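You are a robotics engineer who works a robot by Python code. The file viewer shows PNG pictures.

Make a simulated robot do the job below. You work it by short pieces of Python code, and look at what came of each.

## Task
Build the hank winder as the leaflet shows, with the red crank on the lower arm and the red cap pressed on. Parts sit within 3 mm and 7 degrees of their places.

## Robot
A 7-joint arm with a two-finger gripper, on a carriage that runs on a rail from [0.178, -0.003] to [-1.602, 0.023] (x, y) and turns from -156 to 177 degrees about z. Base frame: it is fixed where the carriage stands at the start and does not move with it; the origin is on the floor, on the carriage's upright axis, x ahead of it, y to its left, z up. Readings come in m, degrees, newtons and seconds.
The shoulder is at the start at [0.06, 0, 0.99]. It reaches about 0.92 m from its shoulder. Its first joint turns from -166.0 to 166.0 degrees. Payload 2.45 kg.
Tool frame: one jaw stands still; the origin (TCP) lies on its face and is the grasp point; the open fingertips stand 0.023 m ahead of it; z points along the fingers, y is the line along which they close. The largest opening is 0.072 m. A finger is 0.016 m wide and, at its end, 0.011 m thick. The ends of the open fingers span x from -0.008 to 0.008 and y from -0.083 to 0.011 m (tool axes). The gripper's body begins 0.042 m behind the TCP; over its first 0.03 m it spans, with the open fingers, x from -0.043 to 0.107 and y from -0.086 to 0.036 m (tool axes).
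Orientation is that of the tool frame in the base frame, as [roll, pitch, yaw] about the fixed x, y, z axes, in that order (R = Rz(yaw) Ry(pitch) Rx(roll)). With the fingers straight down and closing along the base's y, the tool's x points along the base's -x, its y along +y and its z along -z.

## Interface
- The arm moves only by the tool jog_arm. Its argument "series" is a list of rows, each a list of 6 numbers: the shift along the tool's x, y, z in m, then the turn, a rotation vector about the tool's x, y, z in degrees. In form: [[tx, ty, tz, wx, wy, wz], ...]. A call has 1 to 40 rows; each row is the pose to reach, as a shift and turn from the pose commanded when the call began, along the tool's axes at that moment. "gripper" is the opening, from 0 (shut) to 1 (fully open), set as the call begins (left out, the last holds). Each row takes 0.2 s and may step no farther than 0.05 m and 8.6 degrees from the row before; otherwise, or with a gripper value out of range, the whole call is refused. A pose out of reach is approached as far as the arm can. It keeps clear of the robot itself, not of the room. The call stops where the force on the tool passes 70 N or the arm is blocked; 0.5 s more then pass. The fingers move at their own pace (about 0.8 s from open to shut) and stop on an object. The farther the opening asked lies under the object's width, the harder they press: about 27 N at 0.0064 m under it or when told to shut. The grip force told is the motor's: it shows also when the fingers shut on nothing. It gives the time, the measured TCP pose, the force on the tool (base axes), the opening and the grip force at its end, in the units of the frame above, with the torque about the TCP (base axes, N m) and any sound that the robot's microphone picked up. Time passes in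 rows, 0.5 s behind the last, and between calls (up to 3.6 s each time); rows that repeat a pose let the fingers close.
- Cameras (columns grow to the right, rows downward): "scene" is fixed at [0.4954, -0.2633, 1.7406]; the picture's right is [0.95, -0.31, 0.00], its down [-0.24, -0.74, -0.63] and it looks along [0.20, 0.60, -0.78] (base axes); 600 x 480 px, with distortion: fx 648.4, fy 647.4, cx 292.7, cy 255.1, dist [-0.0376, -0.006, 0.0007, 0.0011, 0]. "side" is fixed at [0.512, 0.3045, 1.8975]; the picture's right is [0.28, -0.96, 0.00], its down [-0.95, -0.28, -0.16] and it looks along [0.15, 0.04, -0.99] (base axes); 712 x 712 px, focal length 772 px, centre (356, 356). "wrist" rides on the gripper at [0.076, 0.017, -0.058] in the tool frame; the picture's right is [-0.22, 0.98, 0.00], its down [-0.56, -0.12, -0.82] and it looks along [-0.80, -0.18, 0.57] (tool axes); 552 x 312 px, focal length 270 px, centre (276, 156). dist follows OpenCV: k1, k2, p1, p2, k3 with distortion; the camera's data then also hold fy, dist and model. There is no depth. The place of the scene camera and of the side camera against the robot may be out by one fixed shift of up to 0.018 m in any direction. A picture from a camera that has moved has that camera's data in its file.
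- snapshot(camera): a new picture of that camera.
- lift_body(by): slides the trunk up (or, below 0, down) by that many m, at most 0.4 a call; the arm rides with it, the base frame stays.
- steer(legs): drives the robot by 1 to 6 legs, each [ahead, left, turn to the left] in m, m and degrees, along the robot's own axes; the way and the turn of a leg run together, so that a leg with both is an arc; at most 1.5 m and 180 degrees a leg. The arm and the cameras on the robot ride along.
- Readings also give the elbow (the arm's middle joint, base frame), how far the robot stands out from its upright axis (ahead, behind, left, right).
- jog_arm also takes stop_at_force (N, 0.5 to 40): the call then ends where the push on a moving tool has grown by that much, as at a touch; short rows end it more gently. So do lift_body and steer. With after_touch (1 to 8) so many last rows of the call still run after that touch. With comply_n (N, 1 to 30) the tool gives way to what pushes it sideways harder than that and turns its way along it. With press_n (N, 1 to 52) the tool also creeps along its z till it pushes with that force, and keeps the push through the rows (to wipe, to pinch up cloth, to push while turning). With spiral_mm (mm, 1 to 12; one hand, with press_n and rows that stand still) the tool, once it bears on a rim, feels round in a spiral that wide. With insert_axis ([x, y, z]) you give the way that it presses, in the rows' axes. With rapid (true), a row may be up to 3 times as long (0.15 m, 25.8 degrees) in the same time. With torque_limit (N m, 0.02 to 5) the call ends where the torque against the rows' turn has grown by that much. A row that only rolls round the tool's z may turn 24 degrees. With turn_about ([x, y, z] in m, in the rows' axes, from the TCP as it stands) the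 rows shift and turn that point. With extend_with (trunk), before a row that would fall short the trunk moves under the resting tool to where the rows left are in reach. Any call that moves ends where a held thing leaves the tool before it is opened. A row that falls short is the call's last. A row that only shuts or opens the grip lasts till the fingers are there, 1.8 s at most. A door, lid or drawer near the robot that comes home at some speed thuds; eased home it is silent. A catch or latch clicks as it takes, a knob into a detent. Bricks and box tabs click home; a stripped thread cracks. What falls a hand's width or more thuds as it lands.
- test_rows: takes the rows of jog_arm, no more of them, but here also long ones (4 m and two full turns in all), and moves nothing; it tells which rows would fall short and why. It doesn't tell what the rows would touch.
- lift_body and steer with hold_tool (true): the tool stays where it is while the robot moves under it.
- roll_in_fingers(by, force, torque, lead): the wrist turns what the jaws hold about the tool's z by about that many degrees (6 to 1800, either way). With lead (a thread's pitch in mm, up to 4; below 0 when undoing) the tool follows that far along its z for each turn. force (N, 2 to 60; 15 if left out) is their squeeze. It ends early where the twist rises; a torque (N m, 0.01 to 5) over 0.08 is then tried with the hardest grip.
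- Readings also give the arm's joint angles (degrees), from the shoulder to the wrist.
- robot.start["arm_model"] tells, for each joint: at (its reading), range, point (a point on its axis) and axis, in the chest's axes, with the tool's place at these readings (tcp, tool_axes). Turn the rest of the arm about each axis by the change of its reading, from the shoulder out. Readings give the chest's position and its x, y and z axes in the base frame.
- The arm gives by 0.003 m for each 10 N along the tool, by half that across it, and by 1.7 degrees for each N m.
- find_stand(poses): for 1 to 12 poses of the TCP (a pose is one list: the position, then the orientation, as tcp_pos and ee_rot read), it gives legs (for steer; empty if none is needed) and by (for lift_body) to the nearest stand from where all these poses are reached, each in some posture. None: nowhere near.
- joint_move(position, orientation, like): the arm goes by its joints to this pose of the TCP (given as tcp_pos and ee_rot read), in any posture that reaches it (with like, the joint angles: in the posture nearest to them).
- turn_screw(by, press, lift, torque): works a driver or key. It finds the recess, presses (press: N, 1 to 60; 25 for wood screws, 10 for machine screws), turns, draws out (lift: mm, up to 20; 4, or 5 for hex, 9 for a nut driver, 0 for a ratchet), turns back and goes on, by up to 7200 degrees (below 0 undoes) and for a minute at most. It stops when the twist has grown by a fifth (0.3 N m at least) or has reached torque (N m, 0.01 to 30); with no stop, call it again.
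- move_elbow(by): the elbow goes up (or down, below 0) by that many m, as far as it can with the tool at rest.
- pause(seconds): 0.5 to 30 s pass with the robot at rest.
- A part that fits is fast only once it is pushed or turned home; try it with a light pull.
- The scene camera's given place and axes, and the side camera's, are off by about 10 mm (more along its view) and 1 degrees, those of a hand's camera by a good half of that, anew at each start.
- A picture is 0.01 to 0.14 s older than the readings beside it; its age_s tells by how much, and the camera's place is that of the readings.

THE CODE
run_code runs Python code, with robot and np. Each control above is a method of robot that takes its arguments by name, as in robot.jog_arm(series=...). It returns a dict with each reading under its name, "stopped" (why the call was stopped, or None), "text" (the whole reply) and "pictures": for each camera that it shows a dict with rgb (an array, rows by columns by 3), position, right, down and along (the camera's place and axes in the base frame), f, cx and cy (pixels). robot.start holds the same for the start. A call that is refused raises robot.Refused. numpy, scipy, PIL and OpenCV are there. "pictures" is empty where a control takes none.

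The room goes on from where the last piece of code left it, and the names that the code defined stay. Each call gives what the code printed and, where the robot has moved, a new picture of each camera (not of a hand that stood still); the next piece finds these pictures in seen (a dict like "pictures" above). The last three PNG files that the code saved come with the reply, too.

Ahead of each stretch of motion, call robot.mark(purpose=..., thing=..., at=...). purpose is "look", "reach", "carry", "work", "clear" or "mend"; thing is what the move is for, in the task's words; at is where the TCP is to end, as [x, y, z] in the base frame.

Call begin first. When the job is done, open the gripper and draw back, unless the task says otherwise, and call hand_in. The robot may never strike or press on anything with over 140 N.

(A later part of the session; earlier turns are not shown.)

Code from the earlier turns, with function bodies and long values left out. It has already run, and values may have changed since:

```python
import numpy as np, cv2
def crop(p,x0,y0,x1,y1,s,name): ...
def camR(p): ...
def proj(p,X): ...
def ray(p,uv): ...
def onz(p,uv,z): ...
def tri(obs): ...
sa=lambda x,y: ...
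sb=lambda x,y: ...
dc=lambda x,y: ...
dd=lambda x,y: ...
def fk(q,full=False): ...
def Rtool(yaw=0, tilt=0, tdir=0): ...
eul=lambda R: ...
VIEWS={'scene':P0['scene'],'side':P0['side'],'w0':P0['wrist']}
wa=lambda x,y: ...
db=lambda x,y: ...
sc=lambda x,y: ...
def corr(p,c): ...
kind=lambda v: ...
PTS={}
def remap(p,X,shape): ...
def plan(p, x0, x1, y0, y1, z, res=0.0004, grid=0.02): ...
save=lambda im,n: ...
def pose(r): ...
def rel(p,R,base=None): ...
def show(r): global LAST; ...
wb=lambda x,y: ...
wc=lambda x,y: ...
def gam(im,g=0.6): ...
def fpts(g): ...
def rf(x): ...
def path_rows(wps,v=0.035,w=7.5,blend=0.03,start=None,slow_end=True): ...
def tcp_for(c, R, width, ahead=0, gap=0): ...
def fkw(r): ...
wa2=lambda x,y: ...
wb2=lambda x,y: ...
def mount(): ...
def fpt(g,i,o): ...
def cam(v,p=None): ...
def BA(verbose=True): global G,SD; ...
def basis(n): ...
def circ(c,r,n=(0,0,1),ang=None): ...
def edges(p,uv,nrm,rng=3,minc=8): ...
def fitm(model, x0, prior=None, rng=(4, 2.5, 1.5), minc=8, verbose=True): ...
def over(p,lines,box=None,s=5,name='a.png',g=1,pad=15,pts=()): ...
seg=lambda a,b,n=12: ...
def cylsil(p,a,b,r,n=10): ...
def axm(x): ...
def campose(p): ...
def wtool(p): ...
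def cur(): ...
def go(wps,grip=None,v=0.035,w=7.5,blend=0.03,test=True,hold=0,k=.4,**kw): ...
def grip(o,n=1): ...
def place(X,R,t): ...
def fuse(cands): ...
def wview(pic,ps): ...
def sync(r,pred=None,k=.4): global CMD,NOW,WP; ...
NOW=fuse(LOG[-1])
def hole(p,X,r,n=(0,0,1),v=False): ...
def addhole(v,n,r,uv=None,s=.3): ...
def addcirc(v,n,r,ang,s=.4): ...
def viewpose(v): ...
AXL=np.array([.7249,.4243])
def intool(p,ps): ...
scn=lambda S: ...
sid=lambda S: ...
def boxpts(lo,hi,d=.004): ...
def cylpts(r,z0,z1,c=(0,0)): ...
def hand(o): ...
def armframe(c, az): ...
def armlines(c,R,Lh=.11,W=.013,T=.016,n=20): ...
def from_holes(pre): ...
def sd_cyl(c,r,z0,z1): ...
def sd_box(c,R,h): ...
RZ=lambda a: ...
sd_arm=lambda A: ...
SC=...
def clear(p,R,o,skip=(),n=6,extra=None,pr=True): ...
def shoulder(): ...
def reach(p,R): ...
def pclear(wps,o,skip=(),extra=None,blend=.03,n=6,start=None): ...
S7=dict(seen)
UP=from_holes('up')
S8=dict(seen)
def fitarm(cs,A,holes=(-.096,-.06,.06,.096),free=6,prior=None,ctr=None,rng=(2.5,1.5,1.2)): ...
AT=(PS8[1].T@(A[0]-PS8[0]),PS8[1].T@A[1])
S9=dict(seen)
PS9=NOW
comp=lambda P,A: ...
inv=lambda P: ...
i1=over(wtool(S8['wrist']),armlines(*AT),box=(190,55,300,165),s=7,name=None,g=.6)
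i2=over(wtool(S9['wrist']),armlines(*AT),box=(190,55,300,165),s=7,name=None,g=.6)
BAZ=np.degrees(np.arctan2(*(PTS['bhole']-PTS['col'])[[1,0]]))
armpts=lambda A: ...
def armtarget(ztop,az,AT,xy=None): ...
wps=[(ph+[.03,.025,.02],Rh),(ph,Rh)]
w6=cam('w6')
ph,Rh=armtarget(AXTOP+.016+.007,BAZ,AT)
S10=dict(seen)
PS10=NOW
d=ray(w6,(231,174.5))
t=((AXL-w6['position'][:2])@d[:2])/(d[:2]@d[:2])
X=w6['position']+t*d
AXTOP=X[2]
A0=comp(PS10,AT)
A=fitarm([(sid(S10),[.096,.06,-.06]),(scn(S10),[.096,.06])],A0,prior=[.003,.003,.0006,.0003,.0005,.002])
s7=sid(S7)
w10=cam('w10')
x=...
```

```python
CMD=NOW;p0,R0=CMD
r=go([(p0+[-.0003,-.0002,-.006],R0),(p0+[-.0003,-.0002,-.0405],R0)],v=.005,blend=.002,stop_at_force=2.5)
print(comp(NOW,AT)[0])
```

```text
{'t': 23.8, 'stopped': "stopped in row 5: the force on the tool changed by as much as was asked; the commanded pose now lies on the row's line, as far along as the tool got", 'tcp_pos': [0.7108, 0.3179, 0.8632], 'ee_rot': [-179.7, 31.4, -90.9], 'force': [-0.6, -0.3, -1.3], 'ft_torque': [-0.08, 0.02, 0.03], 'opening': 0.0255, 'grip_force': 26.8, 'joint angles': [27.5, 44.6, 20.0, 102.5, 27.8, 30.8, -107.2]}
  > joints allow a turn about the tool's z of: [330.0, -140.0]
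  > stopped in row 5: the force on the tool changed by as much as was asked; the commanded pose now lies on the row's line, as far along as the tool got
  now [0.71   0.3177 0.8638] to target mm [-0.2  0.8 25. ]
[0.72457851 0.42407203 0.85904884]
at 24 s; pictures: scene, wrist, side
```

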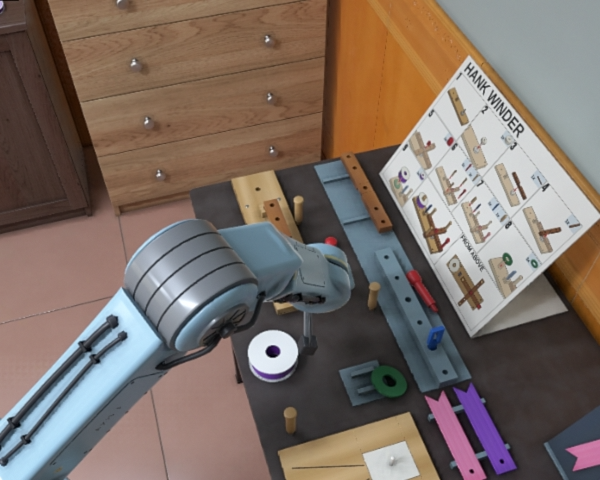

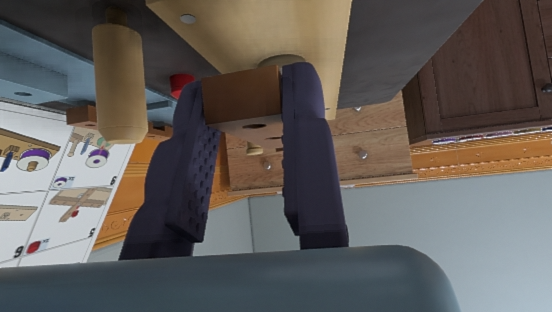

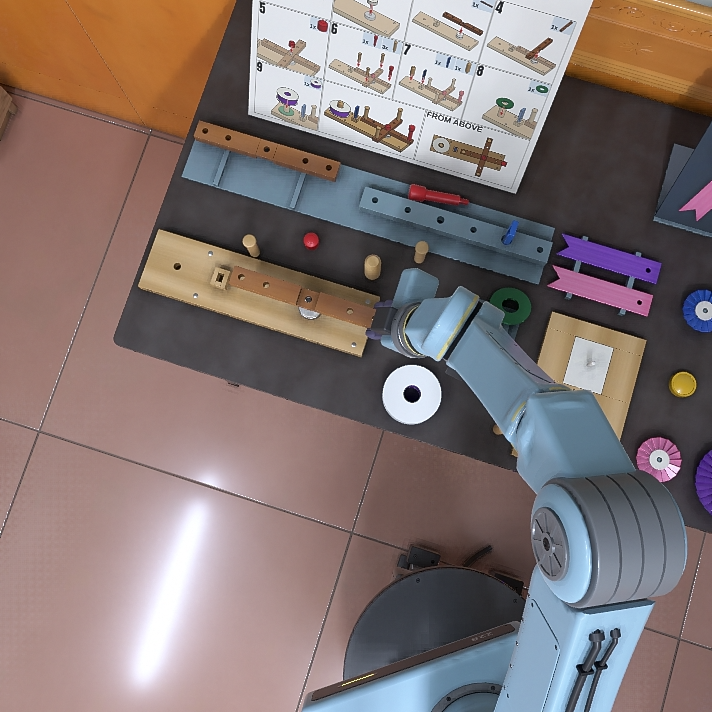

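```python
i1=over(wtool(S10['wrist']),armlines(*AT),box=(190,55,300,165),s=7,name=None,g=.6);i2=over(wtool(seen['wrist']),armlines(*AT),box=(190,55,300,165),s=7,name=None,g=.6);save(np.hstack([i1,i2]),'a.png')
A0=comp(NOW,AT);A=fitarm([(sid(seen),[.096,.06,-.06]),(scn(seen),[.096,.06])],A0,prior=[.003,.003,.0006,.0003,.002,.002]);print(A[0],eul(A[1]))
if abs(eul(A[1])[1])<1.2:
    p0,R0=CMD
    r=go([(p0+[0,0,-.0245],R0)],v=.005,stop_at_force=4)
    print(comp(NOW,AT)[0])
```

```text
box (190, 55, 300, 165) scale 7
box (190, 55, 300, 165) scale 7
fit [0.0008 0.0013 0.0002 0.     0.001  0.    ] n [18, 16, 13, 18, 18] med 0.52
[0.7254166  0.42533238 0.85928856] [0.7620221274201795, -0.11693568122789101, 88.95891103796897]
{'t': 25.7, 'stopped': None, 'tcp_pos': [0.7107, 0.3183, 0.8396], 'ee_rot': [-179.6, 31.7, -90.7], 'force': [-1.5, 0.3, 0.4], 'ft_torque': [0.08, -0.01, 0.1], 'opening': 0.0255, 'grip_force': 26.9, 'joint angles': [28.5, 47.6, 21.4, 102.6, 29.0, 27.5, -108.4]}
  > joints allow a turn about the tool's z of: [330.0, -140.0]
  now [0.71   0.3175 0.8396] err mm [ 0.  -0.3  0.4] deg [ 0.26 -0.09  0.07] spread [1.2 1.2 1. ]
[0.72450068 0.42391087 0.8352486 ]
at 26 s; pictures: scene, wrist, side, a.png
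```

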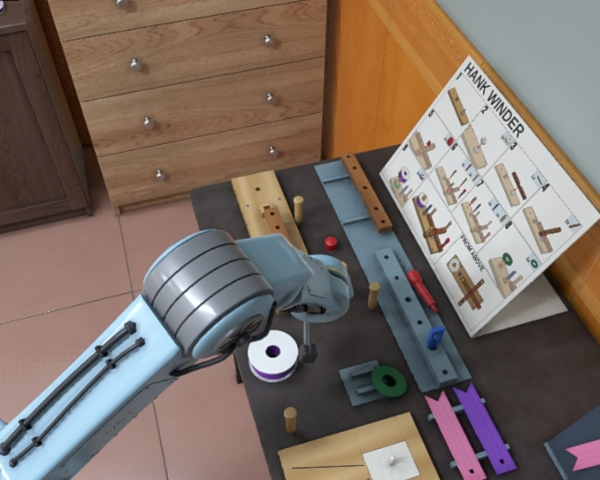

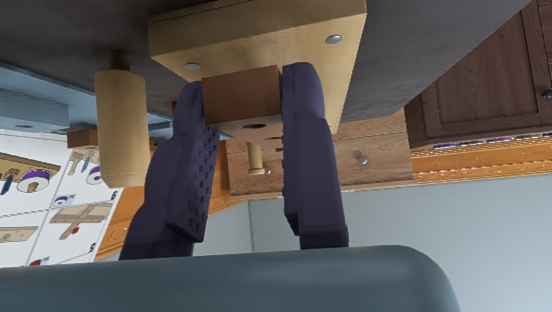

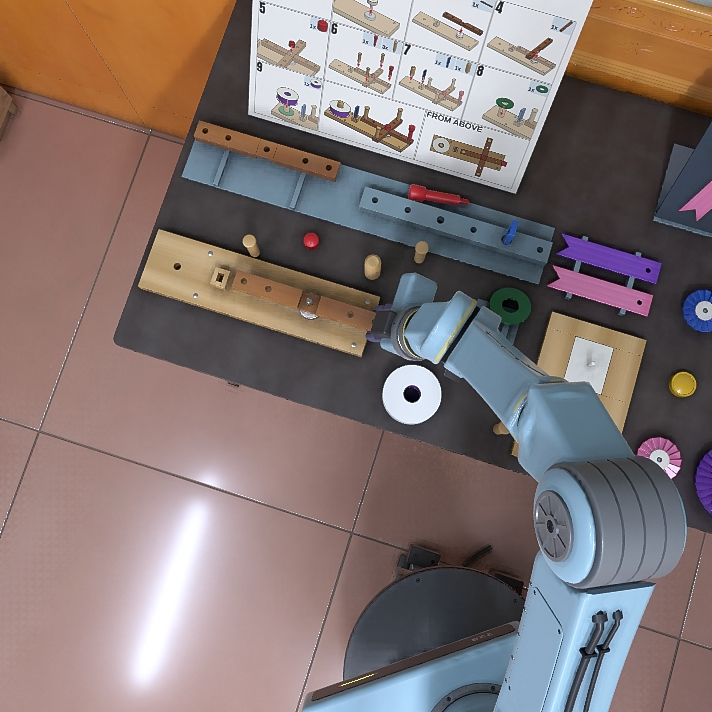

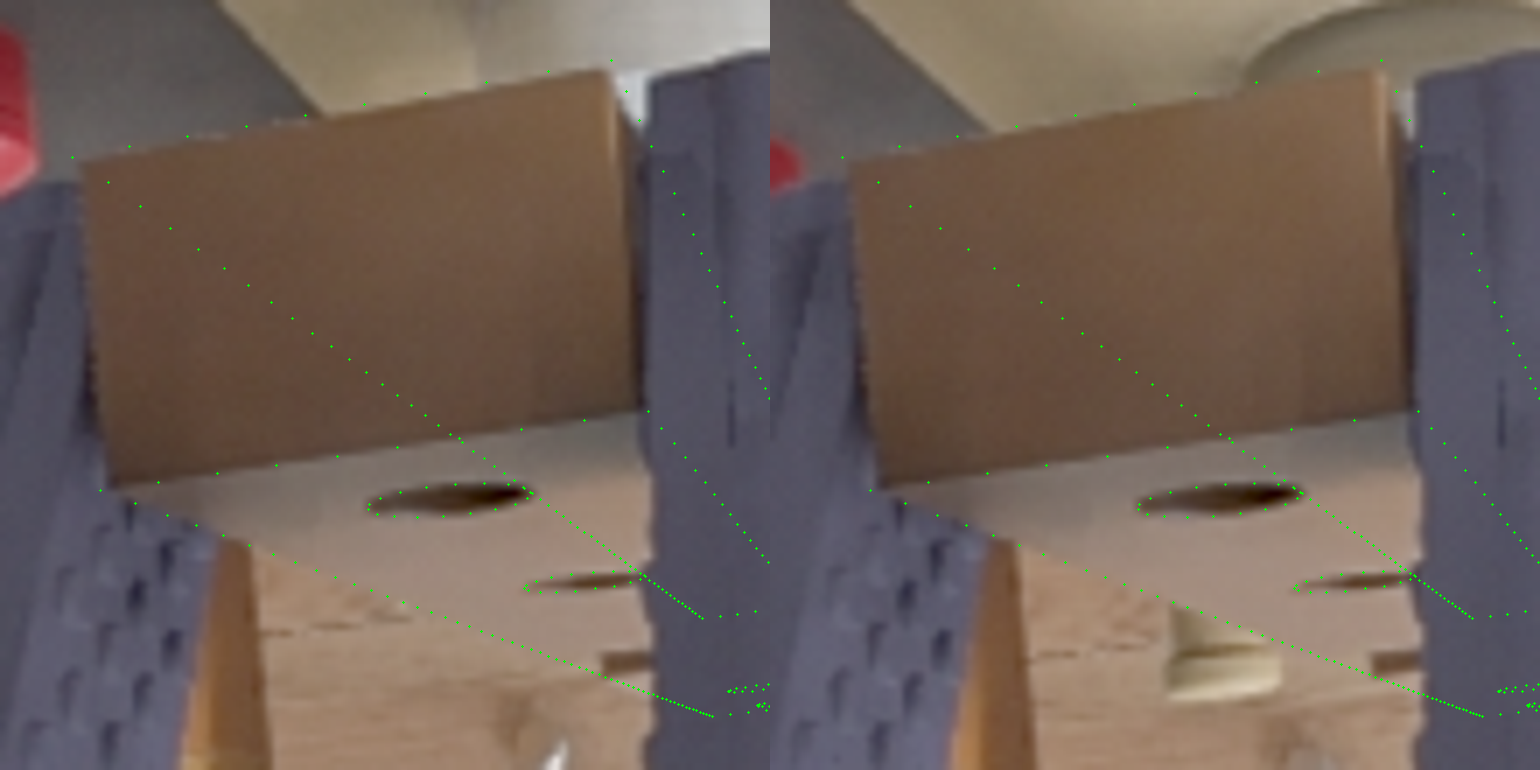

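```python
S11=dict(seen)
LOA=fitarm([(sid(S11),[.096,.06,-.06]),(scn(S11),[.096,.06])],armframe([*AXL,.835],89),prior=[.001,.001,.0006,.0003,.0003,.002]);print(LOA[0],eul(LOA[1]));SC['lo']=sd_arm(LOA)
UP2=fitarm([(sid(S11),[.096,.06,0,-.06,-.096])],UP,prior=[.003,.003,.0001,.0001,.0001,.002]);print(UP2[0]-UP[0],eul(UP2[1]))
azu=np.degrees(np.arctan2(UP[1][1,0],UP[1][0,0]));piv=UP[0]+UP[1]@[.06,0,0]
for dl in(10,11,12):
  for th in(31,34):
    A=armframe(piv,azu-dl);g=A[0]+A[1]@[-.157,0,-.008];R=Rtool(azu-dl,th,azu-dl);p=tcp_for(g,R,.026,.015,0);print(dl,th,p.round(4));clear(p,R,.066,n=8)
```

```text
fit [ 0.0003  0.0007  0.0016 -0.     -0.     -0.0001] n [18, 18, 18, 18, 18] med 0.44
[0.72515231 0.42496809 0.83659607] [-0.0004644754700211821, 0.005386783033898349, 88.96940939680785]
fit [-0.0002 -0.0003 -0.     -0.      0.     -0.0002] n [18, 18, 18, 18, 18] med 0.21
[-0.00018583 -0.0002707  -0.0000114 ] [0.001219722676950017, 0.01774709828809204, 89.132948354669]
10 31 [0.8891 0.4566 0.8129]
  reach 0.7293 [(7.3, 'fix', 'tray'), (8.3, 'mov', 'tray'), (8.8, 'fix', 'table'), (8.8, 'mov', 'table'), (10.7, 'mov', 'up'), (18.5, 'fix', 'rail1'), (19.1, 'mov', 'leaflet'), (21.1, 'cam', 'spin')]
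10 34 [0.8889 0.4559 0.8125]
  reach 0.7242 [(7.2, 'fix', 'tray'), (8.2, 'mov', 'tray'), (8.7, 'fix', 'table'), (8.7, 'mov', 'table'), (10.7, 'mov', 'up'), (18.6, 'fix', 'rail1'), (18.9, 'mov', 'leaflet'), (21.2, 'cam', 'spin')]
11 31 [0.8863 0.4574 0.8129]
  reach 0.7259 [(7.3, 'fix', 'tray'), (7.4, 'mov', 'tray'), (7.8, 'mov', 'up'), (8.8, 'fix', 'table'), (8.8, 'mov', 'table'), (16.0, 'cam', 'spin'), (17.7, 'fix', 'rail1'), (21.7, 'mov', 'leaflet')]
11 34 [0.8862 0.4567 0.8125]
  reach 0.7207 [(7.2, 'fix', 'tray'), (7.2, 'mov', 'tray'), (7.8, 'mov', 'up'), (8.7, 'fix', 'table'), (8.7, 'mov', 'table'), (16.1, 'cam', 'spin'), (17.8, 'fix', 'rail1'), (21.5, 'mov', 'leaflet')]
12 31 [0.8835 0.4582 0.8129]
  reach 0.7226 [(5.0, 'mov', 'up'), (7.3, 'fix', 'tray'), (7.3, 'mov', 'tray'), (8.8, 'fix', 'table'), (8.8, 'mov', 'table'), (11.0, 'cam', 'spin'), (16.8, 'fix', 'rail1'), (24.3, 'mov', 'leaflet')]
12 34 [0.8834 0.4576 0.8125]
  reach 0.7172 [(5.0, 'mov', 'up'), (7.2, 'fix', 'tray'), (7.2, 'mov', 'tray'), (8.7, 'fix', 'table'), (8.7, 'mov', 'table'), (11.1, 'cam', 'spin'), (16.9, 'fix', 'rail1'), (22.9, 'cam', 'tray')]
at 26 s; pictures: none, as the robot has not moved
```

```python
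dl,th=11,33
UA=armframe(piv,azu-dl);gU=UA[0]+UA[1]@[-.157,0,-.008];RU=Rtool(azu-dl,th,azu-dl);pU=tcp_for(gU,RU,.026,.015,0)-[0,0,.001]
p0,R0=CMD
wps=[(p0+[-.003,-.002,.004],R0),(p0+[-.003,-.006,.075],R0),(pU+[0,0,.095],RU),(pU+[0,0,.032],RU)]
pclear(wps,.066,blend=[.003,.04,.03],n=9)
print(robot.test_rows(series=[rel(*w) for w in wps]+[rel(pU,RU)])['text'])
robot.mark(purpose='clear',thing='lower arm',at=list(wps[1][0]))
grip(.036)
robot.mark(purpose='reach',thing='upper arm',at=list(pU))
r=go(wps,grip=.066,blend=[.003,.04,.03])
```

```text
path: reach 0.7229 [(2.4, 'fix', 'lo'), (14.7, 'mov', 'up'), (16.1, 'cam', 'spin'), (16.9, 'mov', 'spin'), (24.6, 'fix', 'board'), (25.6, 'mov', 'board'), (31.7, 'cam', 'pegB'), (32.4, 'fix', 'up'), (33.7, 'cam', 'spool')]
every row is in reach
{'t': 26.3, 'stopped': None, 'tcp_pos': [0.7107, 0.3184, 0.8395], 'ee_rot': [-179.2, 31.2, -90.4], 'force': [0.4, 0.6, -0.5], 'ft_torque': [0.02, 0.03, 0.0], 'opening': 0.0353, 'grip_force': 0.0, 'joint angles': [28.0, 47.3, 20.9, 102.7, 28.7, 27.3, -108.0]}
  > mean force: [-0.23, -0.14, 0.36]
  > joints allow a turn about the tool's z of: [330.0, -140.0]
  now [0.7104 0.3175 0.8399] err mm [ 0.6 -0.1  0.8] deg [-0.42 -0.37  0.14] spread [1.2 1.4 1.4]
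{'t': 29.1, 'stopped': None, 'tcp_pos': [0.8865, 0.4584, 0.8425], 'ee_rot': [-179.6, 32.7, -101.5], 'force': [-0.1, -0.1, -0.8], 'ft_torque': [0.04, -0.02, -0.02], 'opening': 0.0654, 'grip_force': 0.1, 'joint angles': [9.1, 74.9, 4.6, 33.5, 9.3, 62.1, -81.0]}
  > joints allow a turn about the tool's z of: [270.0, -100.0]
  now [0.8863 0.458  0.8431] err mm [ 0.2  1.3 -1.1] deg [-0.32 -0.2   0.01] spread [1.  0.6 1.5]
at 29 s; pictures: scene, wrist, side
```

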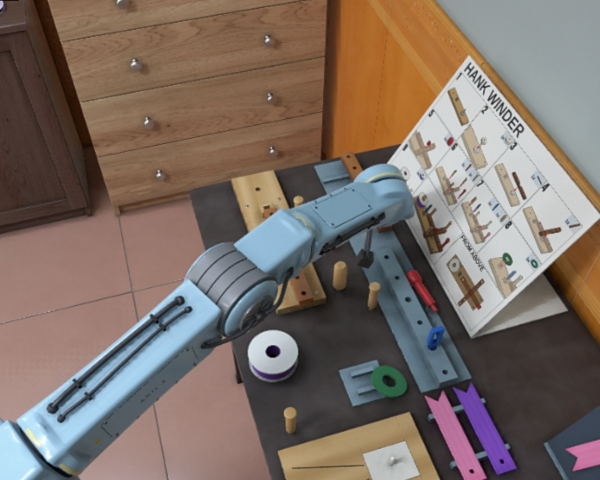

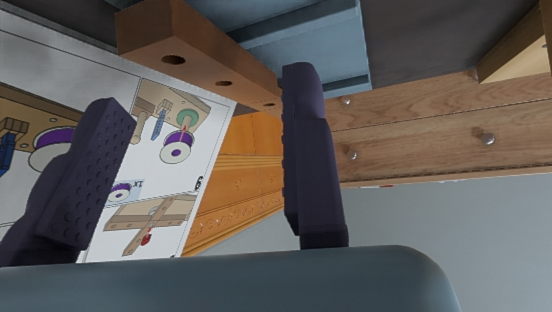

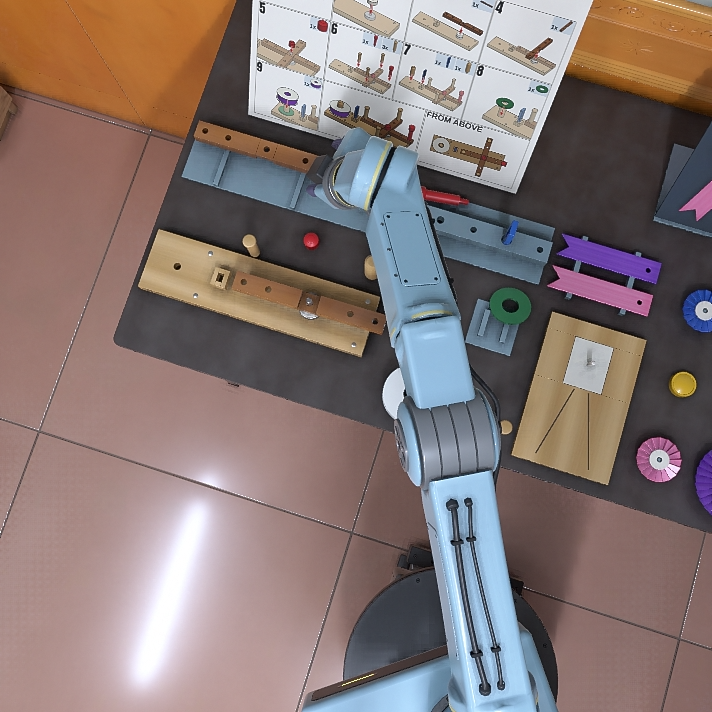

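```python
S12=dict(seen);VIEWS['w12']=wview(S12['wrist'],NOW)
for n,uv in[('up5',(174,60)),('up4',(224,84)),('up3',(269,104))]: addhole('w12',n,.0044,uv)
pU2=pU+UA[1]@[.004,0,0]
pclear([(pU2,RU)],.066)
r=go([(pU2,RU)],v=.015,stop_at_force=6)
if r['stopped'] is None: grip(.015)
```

```text
w12 up5 [173.5  60.2] [ 1.  -1.5] r 4.3
w12 up4 [223.7  83.6] [ 0.6 -0.9] r 4.2
w12 up3 [269.  104.9] [ 0.7 -0.4] r 4.2
  path: reach 0.7247 [(6.2, 'fix', 'tray'), (6.5, 'mov', 'tray'), (7.7, 'fix', 'table'), (7.7, 'mov', 'table'), (7.8, 'mov', 'up'), (13.7, 'fix', 'rail1')]
{'t': 30.8, 'stopped': None, 'tcp_pos': [0.8876, 0.4634, 0.8105], 'ee_rot': [-179.6, 32.7, -101.5], 'force': [-0.6, 0.5, -0.3], 'ft_torque': [-0.03, 0.01, 0.0], 'opening': 0.0654, 'grip_force': 0.0, 'joint angles': [8.9, 78.8, 4.9, 30.6, 9.5, 60.9, -81.1]}
  > joints allow a turn about the tool's z of: [260.0, -100.0]
  now [0.8873 0.4614 0.8106] err mm [ 0.4  0.8 -1.3] deg [-0.32 -0.3   0.04] spread [0.5 2.3 0.8]
{'t': 31.8, 'stopped': None, 'tcp_pos': [0.8876, 0.4634, 0.8106], 'ee_rot': [-179.5, 32.8, -101.5], 'force': [-0.2, 0.2, 0.0], 'ft_torque': [0.02, -0.02, 0.01], 'opening': 0.0257, 'grip_force': 26.8, 'joint angles': [8.9, 78.8, 4.9, 30.6, 9.5, 60.9, -81.1]}
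  > mean force: [0.05, 0.09, -0.01]
  > joints allow a turn about the tool's z of: [260.0, -100.0]
  now [0.8874 0.4614 0.8107] err mm [ 0.3  0.5 -0.7] deg [-0.15 -0.22  0.  ] spread [0.5 2.2 0.7]
at 32 s; pictures: scene, wrist, side
```

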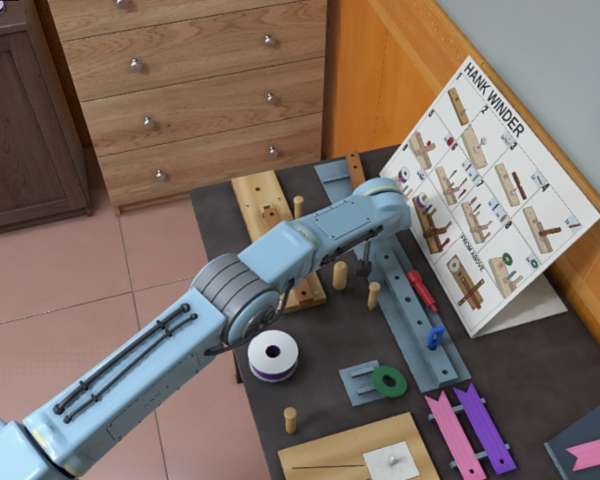

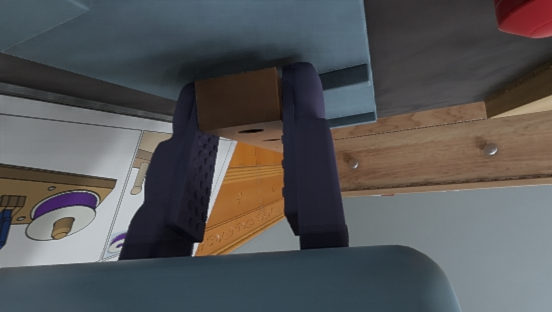

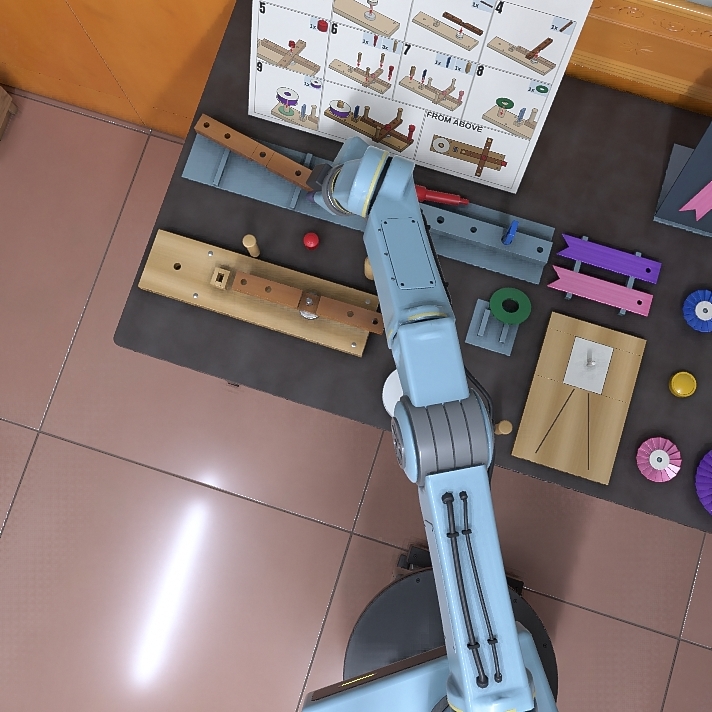

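```python
S13=dict(seen);PS13=NOW;VIEWS['w13']=wview(S13['wrist'],NOW)
a=onz(sid(S13),(204.5,125),.808);b=onz(sid(S13),(297.5,175.5),.808);az=np.degrees(np.arctan2(*(a-b)[[1,0]]));A=armframe(a,az);A=armframe(a-A[1][:,0]*.096,az);print(A[0],az,np.linalg.norm(a-b))
ends=[((-.11,-.01,0),(-.11,.01,0),12),((-.11,-.008,-.016),(-.11,.01,-.016),12)]
A=fitarm([(sid(S13),[.096,.06,0,-.06]),(scn(S13),[.096,.06]),(cam('w13'),[-.096]+ends)],A,prior=[.003,.003,.0005,.0005,.0003,.003],rng=(4,2.5,1.2))
print(A[0],eul(A[1]));AT=comp(inv(PS13),A);print(AT[0],eul(AT[1]))
over(wtool(S13['wrist']),armlines(*AT),box=(180,55,300,165),s=8,name='a.png',g=.6)
LOA=fitarm([(sid(S12),[.096,.06,-.06,-.096]),(scn(S12),[-.096,-.06])],armframe([*AXL,.8355],89),prior=[.001,.001,.001,.0003,.0003,.002]);print(LOA[0],eul(LOA[1]));SC['lo']=sd_arm(LOA)
laz=eul(LOA[1])[2];SC.pop('up')
ph,Rh=armtarget(AXTOP+.008+.016,laz-90,AT);print(ph,eul(Rh))
p0,R0=CMD
wps=[(p0+[0,0,.095],R0),(ph+[0.015,0,.03],Rh),(ph,Rh)]
pclear(wps,.026,extra=armpts(AT),skip=['rail1','rail2','tray','table'],blend=[.035,.02],n=10)
print(robot.test_rows(series=[rel(*w) for w in wps])['text'])
```

```text
[0.92006853 0.56187983 0.808     ] 77.05340786705843 0.15902376569182672
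fit [ 0.0021 -0.0028 -0.0002 -0.0004  0.0001  0.0009] n [18, 18, 18, 18, 18, 18, 18, 12, 12] med 0.42
[0.92212442 0.55907806 0.80780845] [0.030083252867972657, 0.21656389684475238, 77.58215314053795]
[-0.08470506 -0.01414372  0.05810757] [179.92675795270807, -33.03717124498094, -179.20206465005154]
box (180, 55, 300, 165) scale 8
fit [ 0.0005  0.001  -0.0001 -0.0007  0.      0.0009] n [18, 18, 18, 15, 18, 13] med 0.43
[0.72537623 0.42527464 0.83537128] [0.0004122960848776509, 0.39459734267392593, 89.54055496075318]
[0.62216003 0.43808391 0.87313123] [-179.56846289425818, 33.03474418822206, -179.55526081877468]
  path: reach 0.7251 [(6.7, 'held', 'axle'), (15.9, 'cam', 'spin'), (19.2, 'held', 'lo'), (27.3, 'cam', 'rack'), (32.5, 'mov', 'axle'), (35.7, 'held', 'hub'), (36.0, 'cam', 'pegB'), (38.0, 'fix', 'axle'), (38.8, 'wrist', 'spin'), (39.7, 'block', 'rack')]
every row is in reach
at 32 s; pictures: scene, wrist, side, a.png
```

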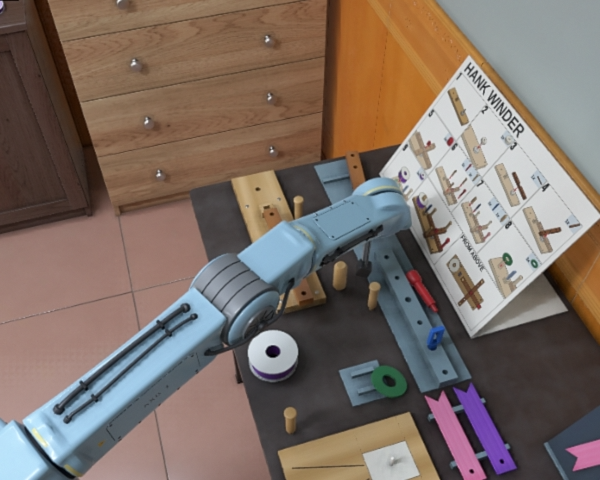

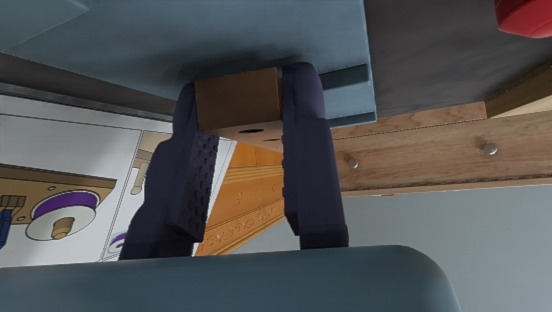

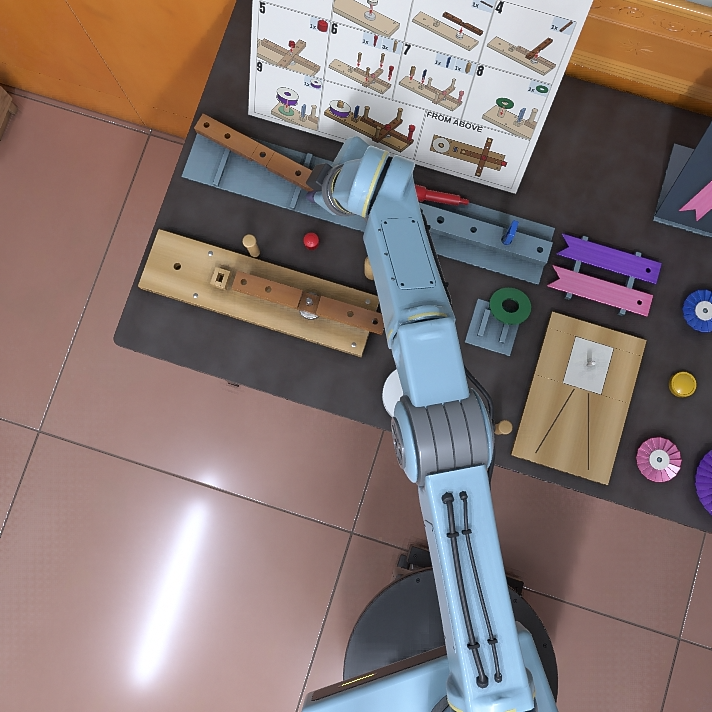

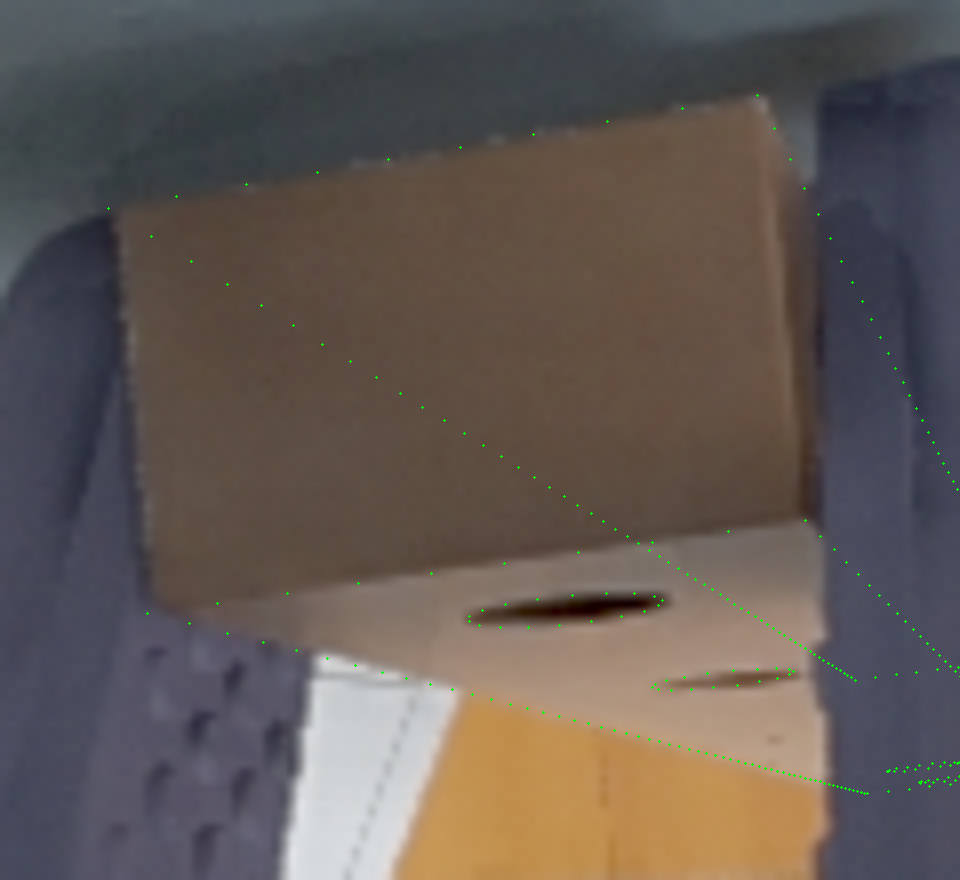

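```python
robot.mark(purpose='carry',thing='upper arm',at=list(armtarget(.835,laz-90,AT)[0]))
r=go(wps,blend=[.035,.02],v=.03,w=7)
```

```text
{'t': 35.4, 'stopped': None, 'tcp_pos': [0.6228, 0.4367, 0.873], 'ee_rot': [-179.8, 33.0, -179.8], 'force': [-0.1, -0.1, 0.1], 'ft_torque': [0.01, 0.06, 0.03], 'opening': 0.0257, 'grip_force': 26.5, 'joint angles': [-53.2, 53.8, -53.1, 106.0, 38.3, 21.7, 12.0]}
  > joints allow a turn about the tool's z of: [200.0, -270.0]
  now [0.623  0.4379 0.8734] err mm [ 1.  -0.3  0.4] deg [ 0.21  0.1  -0.1 ] spread [0.6 1.7 0.7]
at 35 s; pictures: scene, wrist, side
```

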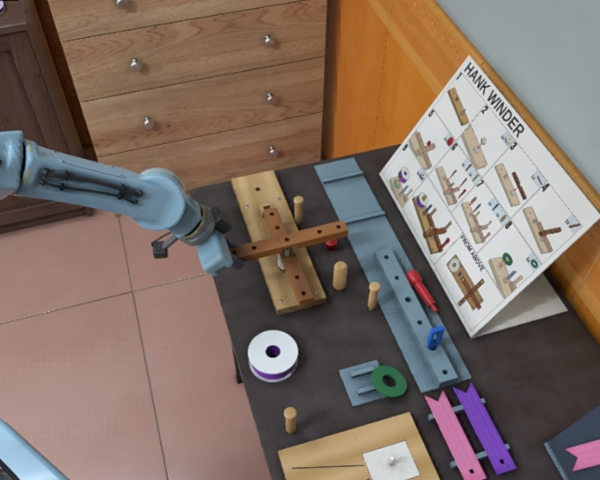

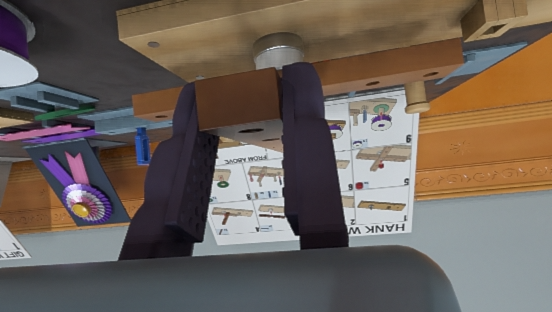

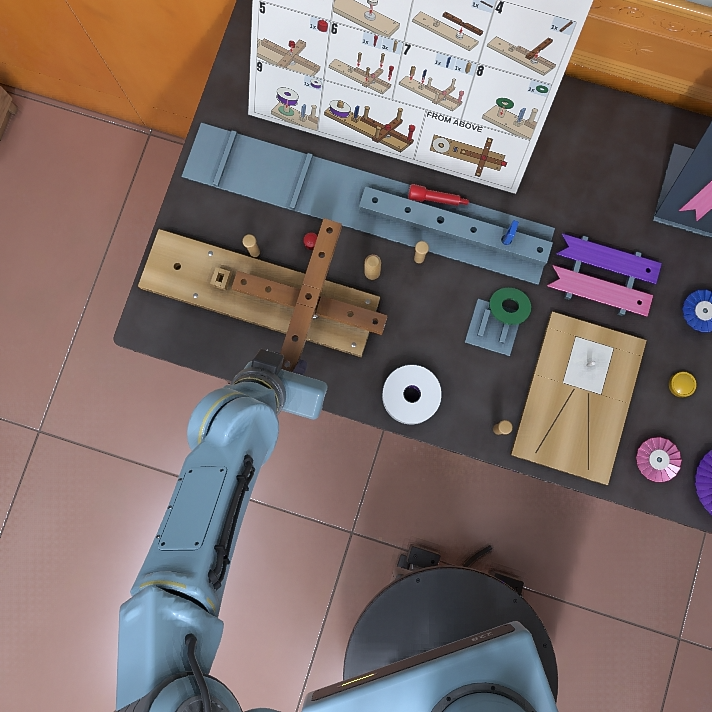

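```python
S14=dict(seen);PS14=NOW;VIEWS['w14']=wview(S14['wrist'],NOW)
sides=lambda a,b,z=0:[((a,s,z),(b,s,z),14) for s in(-.013,.013)]
A0=comp(PS14,AT);print('pred',A0[0],eul(A0[1]))
A=fitarm([(sid(S14),[.096,.06,0,-.06]),(scn(S14),[.096,.06,0,-.06])],A0,prior=[.003,.003,.001,.0005,.001,.002]);print('upper',A[0],eul(A[1]))
A2=fitarm([(sid(S14),[.096,.06,0,-.06])],A0,prior=[.003,.003,.0003,.0002,.0002,.002]);print('upper side only',A2[0],eul(A2[1]))
LOA=fitarm([(sid(S14),[.096,.06,-.06,-.096]),(scn(S14),[.096,.06,-.096,-.06])],armframe([*AXL,.8355],89.3),prior=[.001,.001,.001,.0003,.001,.002]);print('lower',LOA[0],eul(LOA[1]))
LO2=fitarm([(sid(S14),[.096,.06,-.06,-.096])],armframe([*AXL,.8355],89.3),prior=[.001,.001,.0003,.0002,.0002,.002]);print('lower side only',LO2[0],eul(LO2[1]))
over(sid(S14),armlines(*A)+armlines(*LOA),s=7,name='a.png')
over(cam('w14'),armlines(*LOA)+[circ([*AXL,.798],.018),circ([*AXL,.807],.018)],box=(120,10,480,140),s=4.4,name='b.png',g=.8)
```

```text
pred [0.72571673 0.4240299  0.8707945 ] [0.1575557769563669, 0.0730270068032756, -0.5317657043820431]
fit [-0.0004 -0.0003  0.0001 -0.0002 -0.0002  0.0004] n [18, 18, 18, 18, 18, 18, 18, 18] med 0.42
upper [0.72528282 0.42374878 0.8709444 ] [0.038116608781714745, -0.019911883725950538, -0.296602430398558]
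fit [-0.0004 -0.0003 -0.     -0.      0.      0.0004] n [18, 18, 18, 18] med 0.19
upper side only [0.72529616 0.42376798 0.87078221] [0.15662740108358217, 0.07493979956050234, -0.29693293909974017]
fit [ 0.0005  0.0009  0.0001 -0.0001  0.0002  0.0005] n [18, 18, 18, 18, 18, 18, 18, 18] med 0.63
lower [0.72540598 0.42516959 0.83561454] [0.1326229105000892, 0.054084811907254914, 89.58649647887381]
fit [ 0.0005  0.0009 -0.     -0.      0.      0.0005] n [18, 18, 18, 18] med 0.28
lower side only [0.72542091 0.42517256 0.83546638] [0.0005227463759610906, 0.013977057651013832, 89.5994885366389]
box (216, 203, 402, 393) scale 7
box (120, 10, 480, 140) scale 4.4
at 35 s; pictures: a.png, b.png
```

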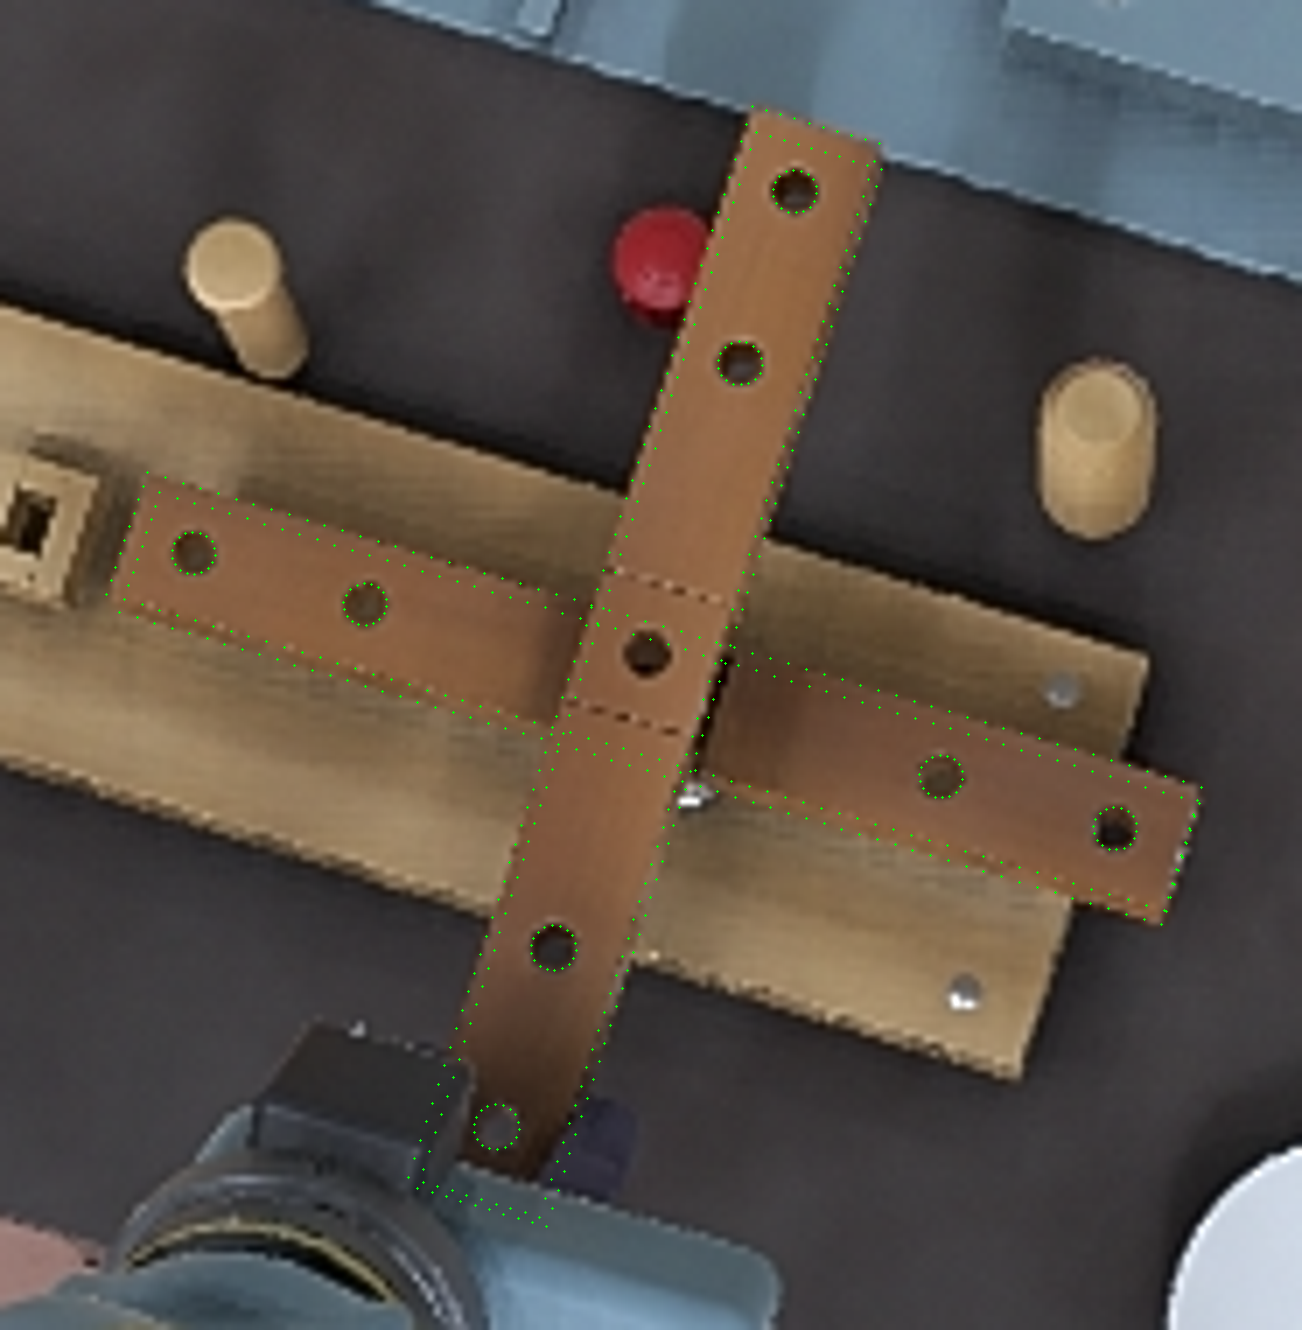

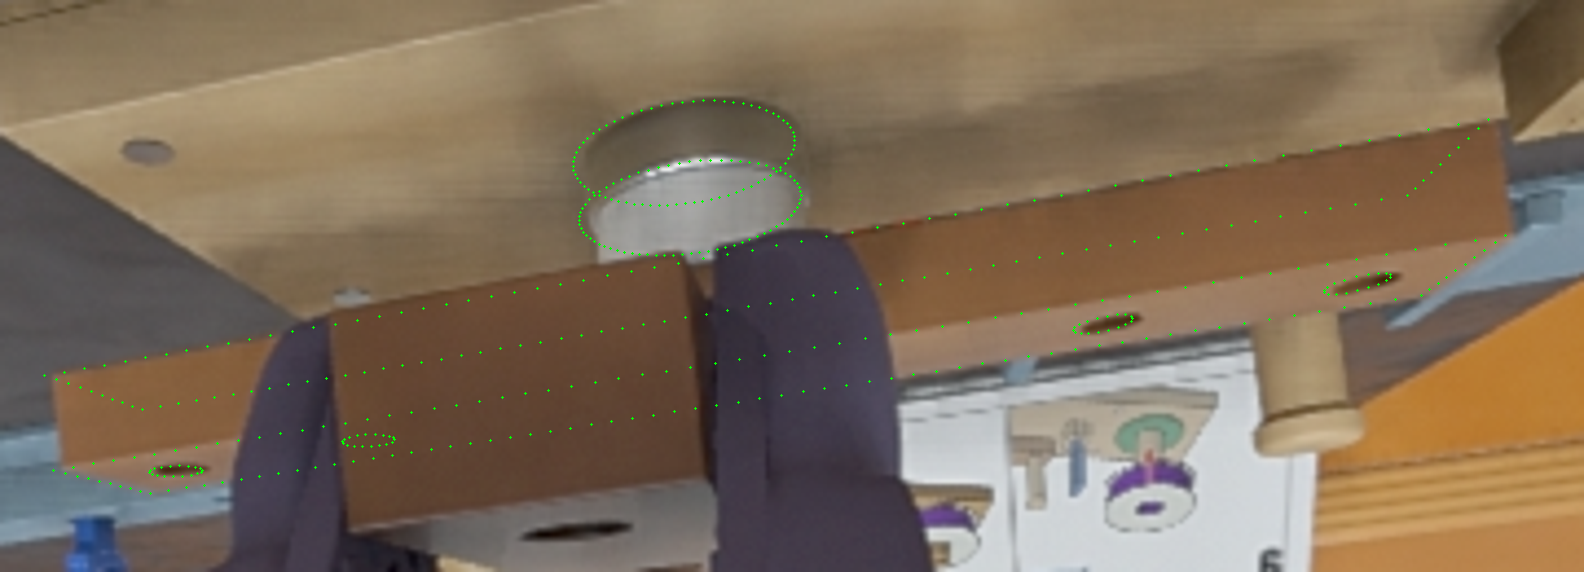

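```python
CMD=NOW;p0,R0=CMD
d=np.array([0,.0012,0])
r=go([(p0+d+[0,0,-.008],R0),(p0+d+[0,0,-.0355],R0)],v=.005,blend=.002,stop_at_force=3.5)
print(comp(NOW,AT)[0])
```

```text
{'t': 37.1, 'stopped': "stopped in row 6: the force on the tool changed by as much as was asked; the commanded pose now lies on the row's line, as far along as the tool got", 'tcp_pos': [0.6227, 0.4379, 0.8566], 'ee_rot': [-179.7, 32.8, -179.7], 'force': [0.4, 1.3, -1.0], 'ft_torque': [0.01, 0.01, 0.01], 'opening': 0.0257, 'grip_force': 27.0, 'joint angles': [-52.0, 55.0, -51.0, 105.9, 39.7, 19.6, 12.3]}
  > joints allow a turn about the tool's z of: [200.0, -280.0]
  > stopped in row 6: the force on the tool changed by as much as was asked; the commanded pose now lies on the row's line, as far along as the tool got
  now [0.6233 0.4385 0.8568] to target mm [ 0.3 -0.6 18.9]
[0.72606776 0.42472787 0.85396994]
at 37 s; pictures: scene, wrist, side
```

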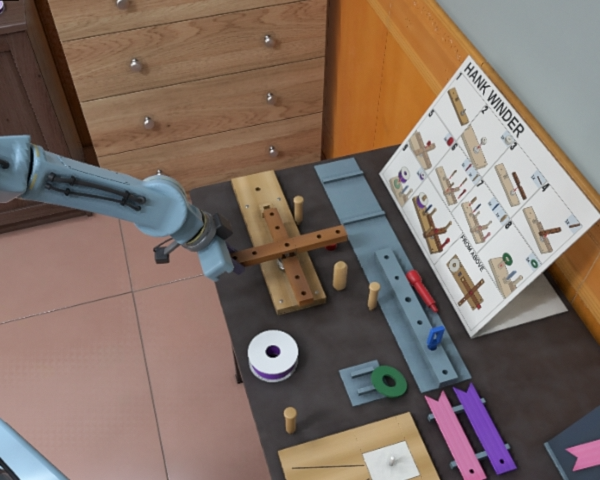

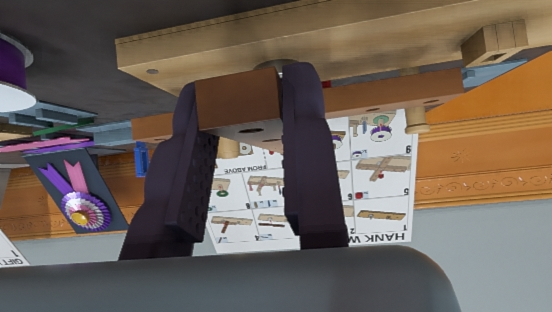

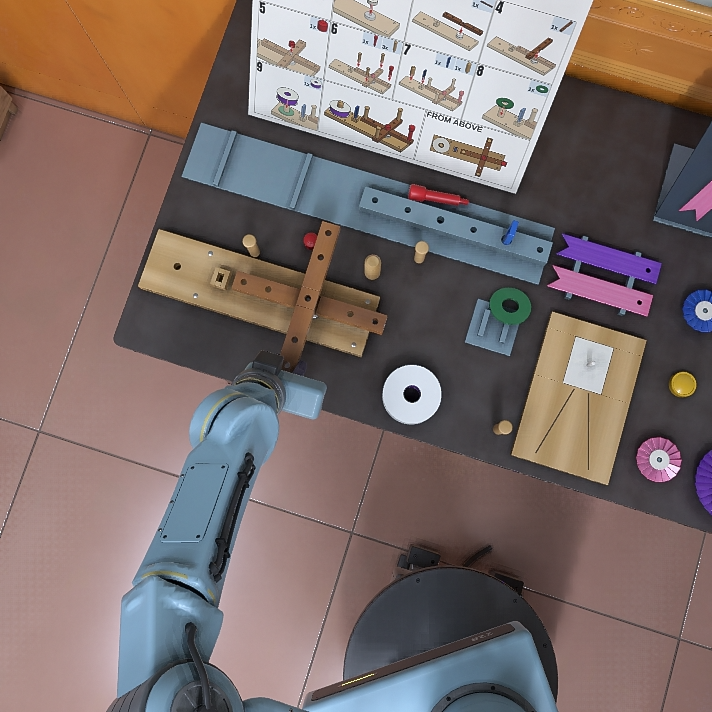

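```python
S15=dict(seen);A0=comp(NOW,AT)
A=fitarm([(sid(S15),[.096,.06,0,-.06]),(scn(S15),[.096,.06,0,-.06])],A0,prior=[.003,.003,.001,.0005,.001,.002]);print('upper',A[0],eul(A[1]))
LO2=fitarm([(sid(S15),[.096,.06,-.06,-.096])],armframe([*AXL,.8355],89.3),prior=[.001,.001,.0003,.0002,.0002,.002]);print('lower',LO2[0],eul(LO2[1]))
i1=over(wtool(S14['wrist']),armlines(*AT),box=(190,55,300,165),s=7,name=None,g=.6);i2=over(wtool(S15['wrist']),armlines(*AT),box=(190,55,300,165),s=7,name=None,g=.6);save(np.hstack([i1,i2]),'a.png')
crop(S15['scene'],255,220,320,285,14,'b.png')
```

```text
fit [-0.0003  0.0013  0.0002 -0.0002 -0.0012  0.0007] n [18, 18, 18, 18, 18, 18, 18, 18] med 0.47
upper [0.72573416 0.42600011 0.85420188] [0.024058541222720935, -0.48230504609547414, -0.07587291949434544]
fit [ 0.0005  0.0009 -0.     -0.      0.      0.0005] n [18, 18, 18, 18] med 0.26
lower [0.72542274 0.42519659 0.83545857] [0.0005379349798851235, 0.01699431451355986, 89.59526800030979]
box (190, 55, 300, 165) scale 7
box (190, 55, 300, 165) scale 7
at 37 s; pictures: a.png, b.png
```

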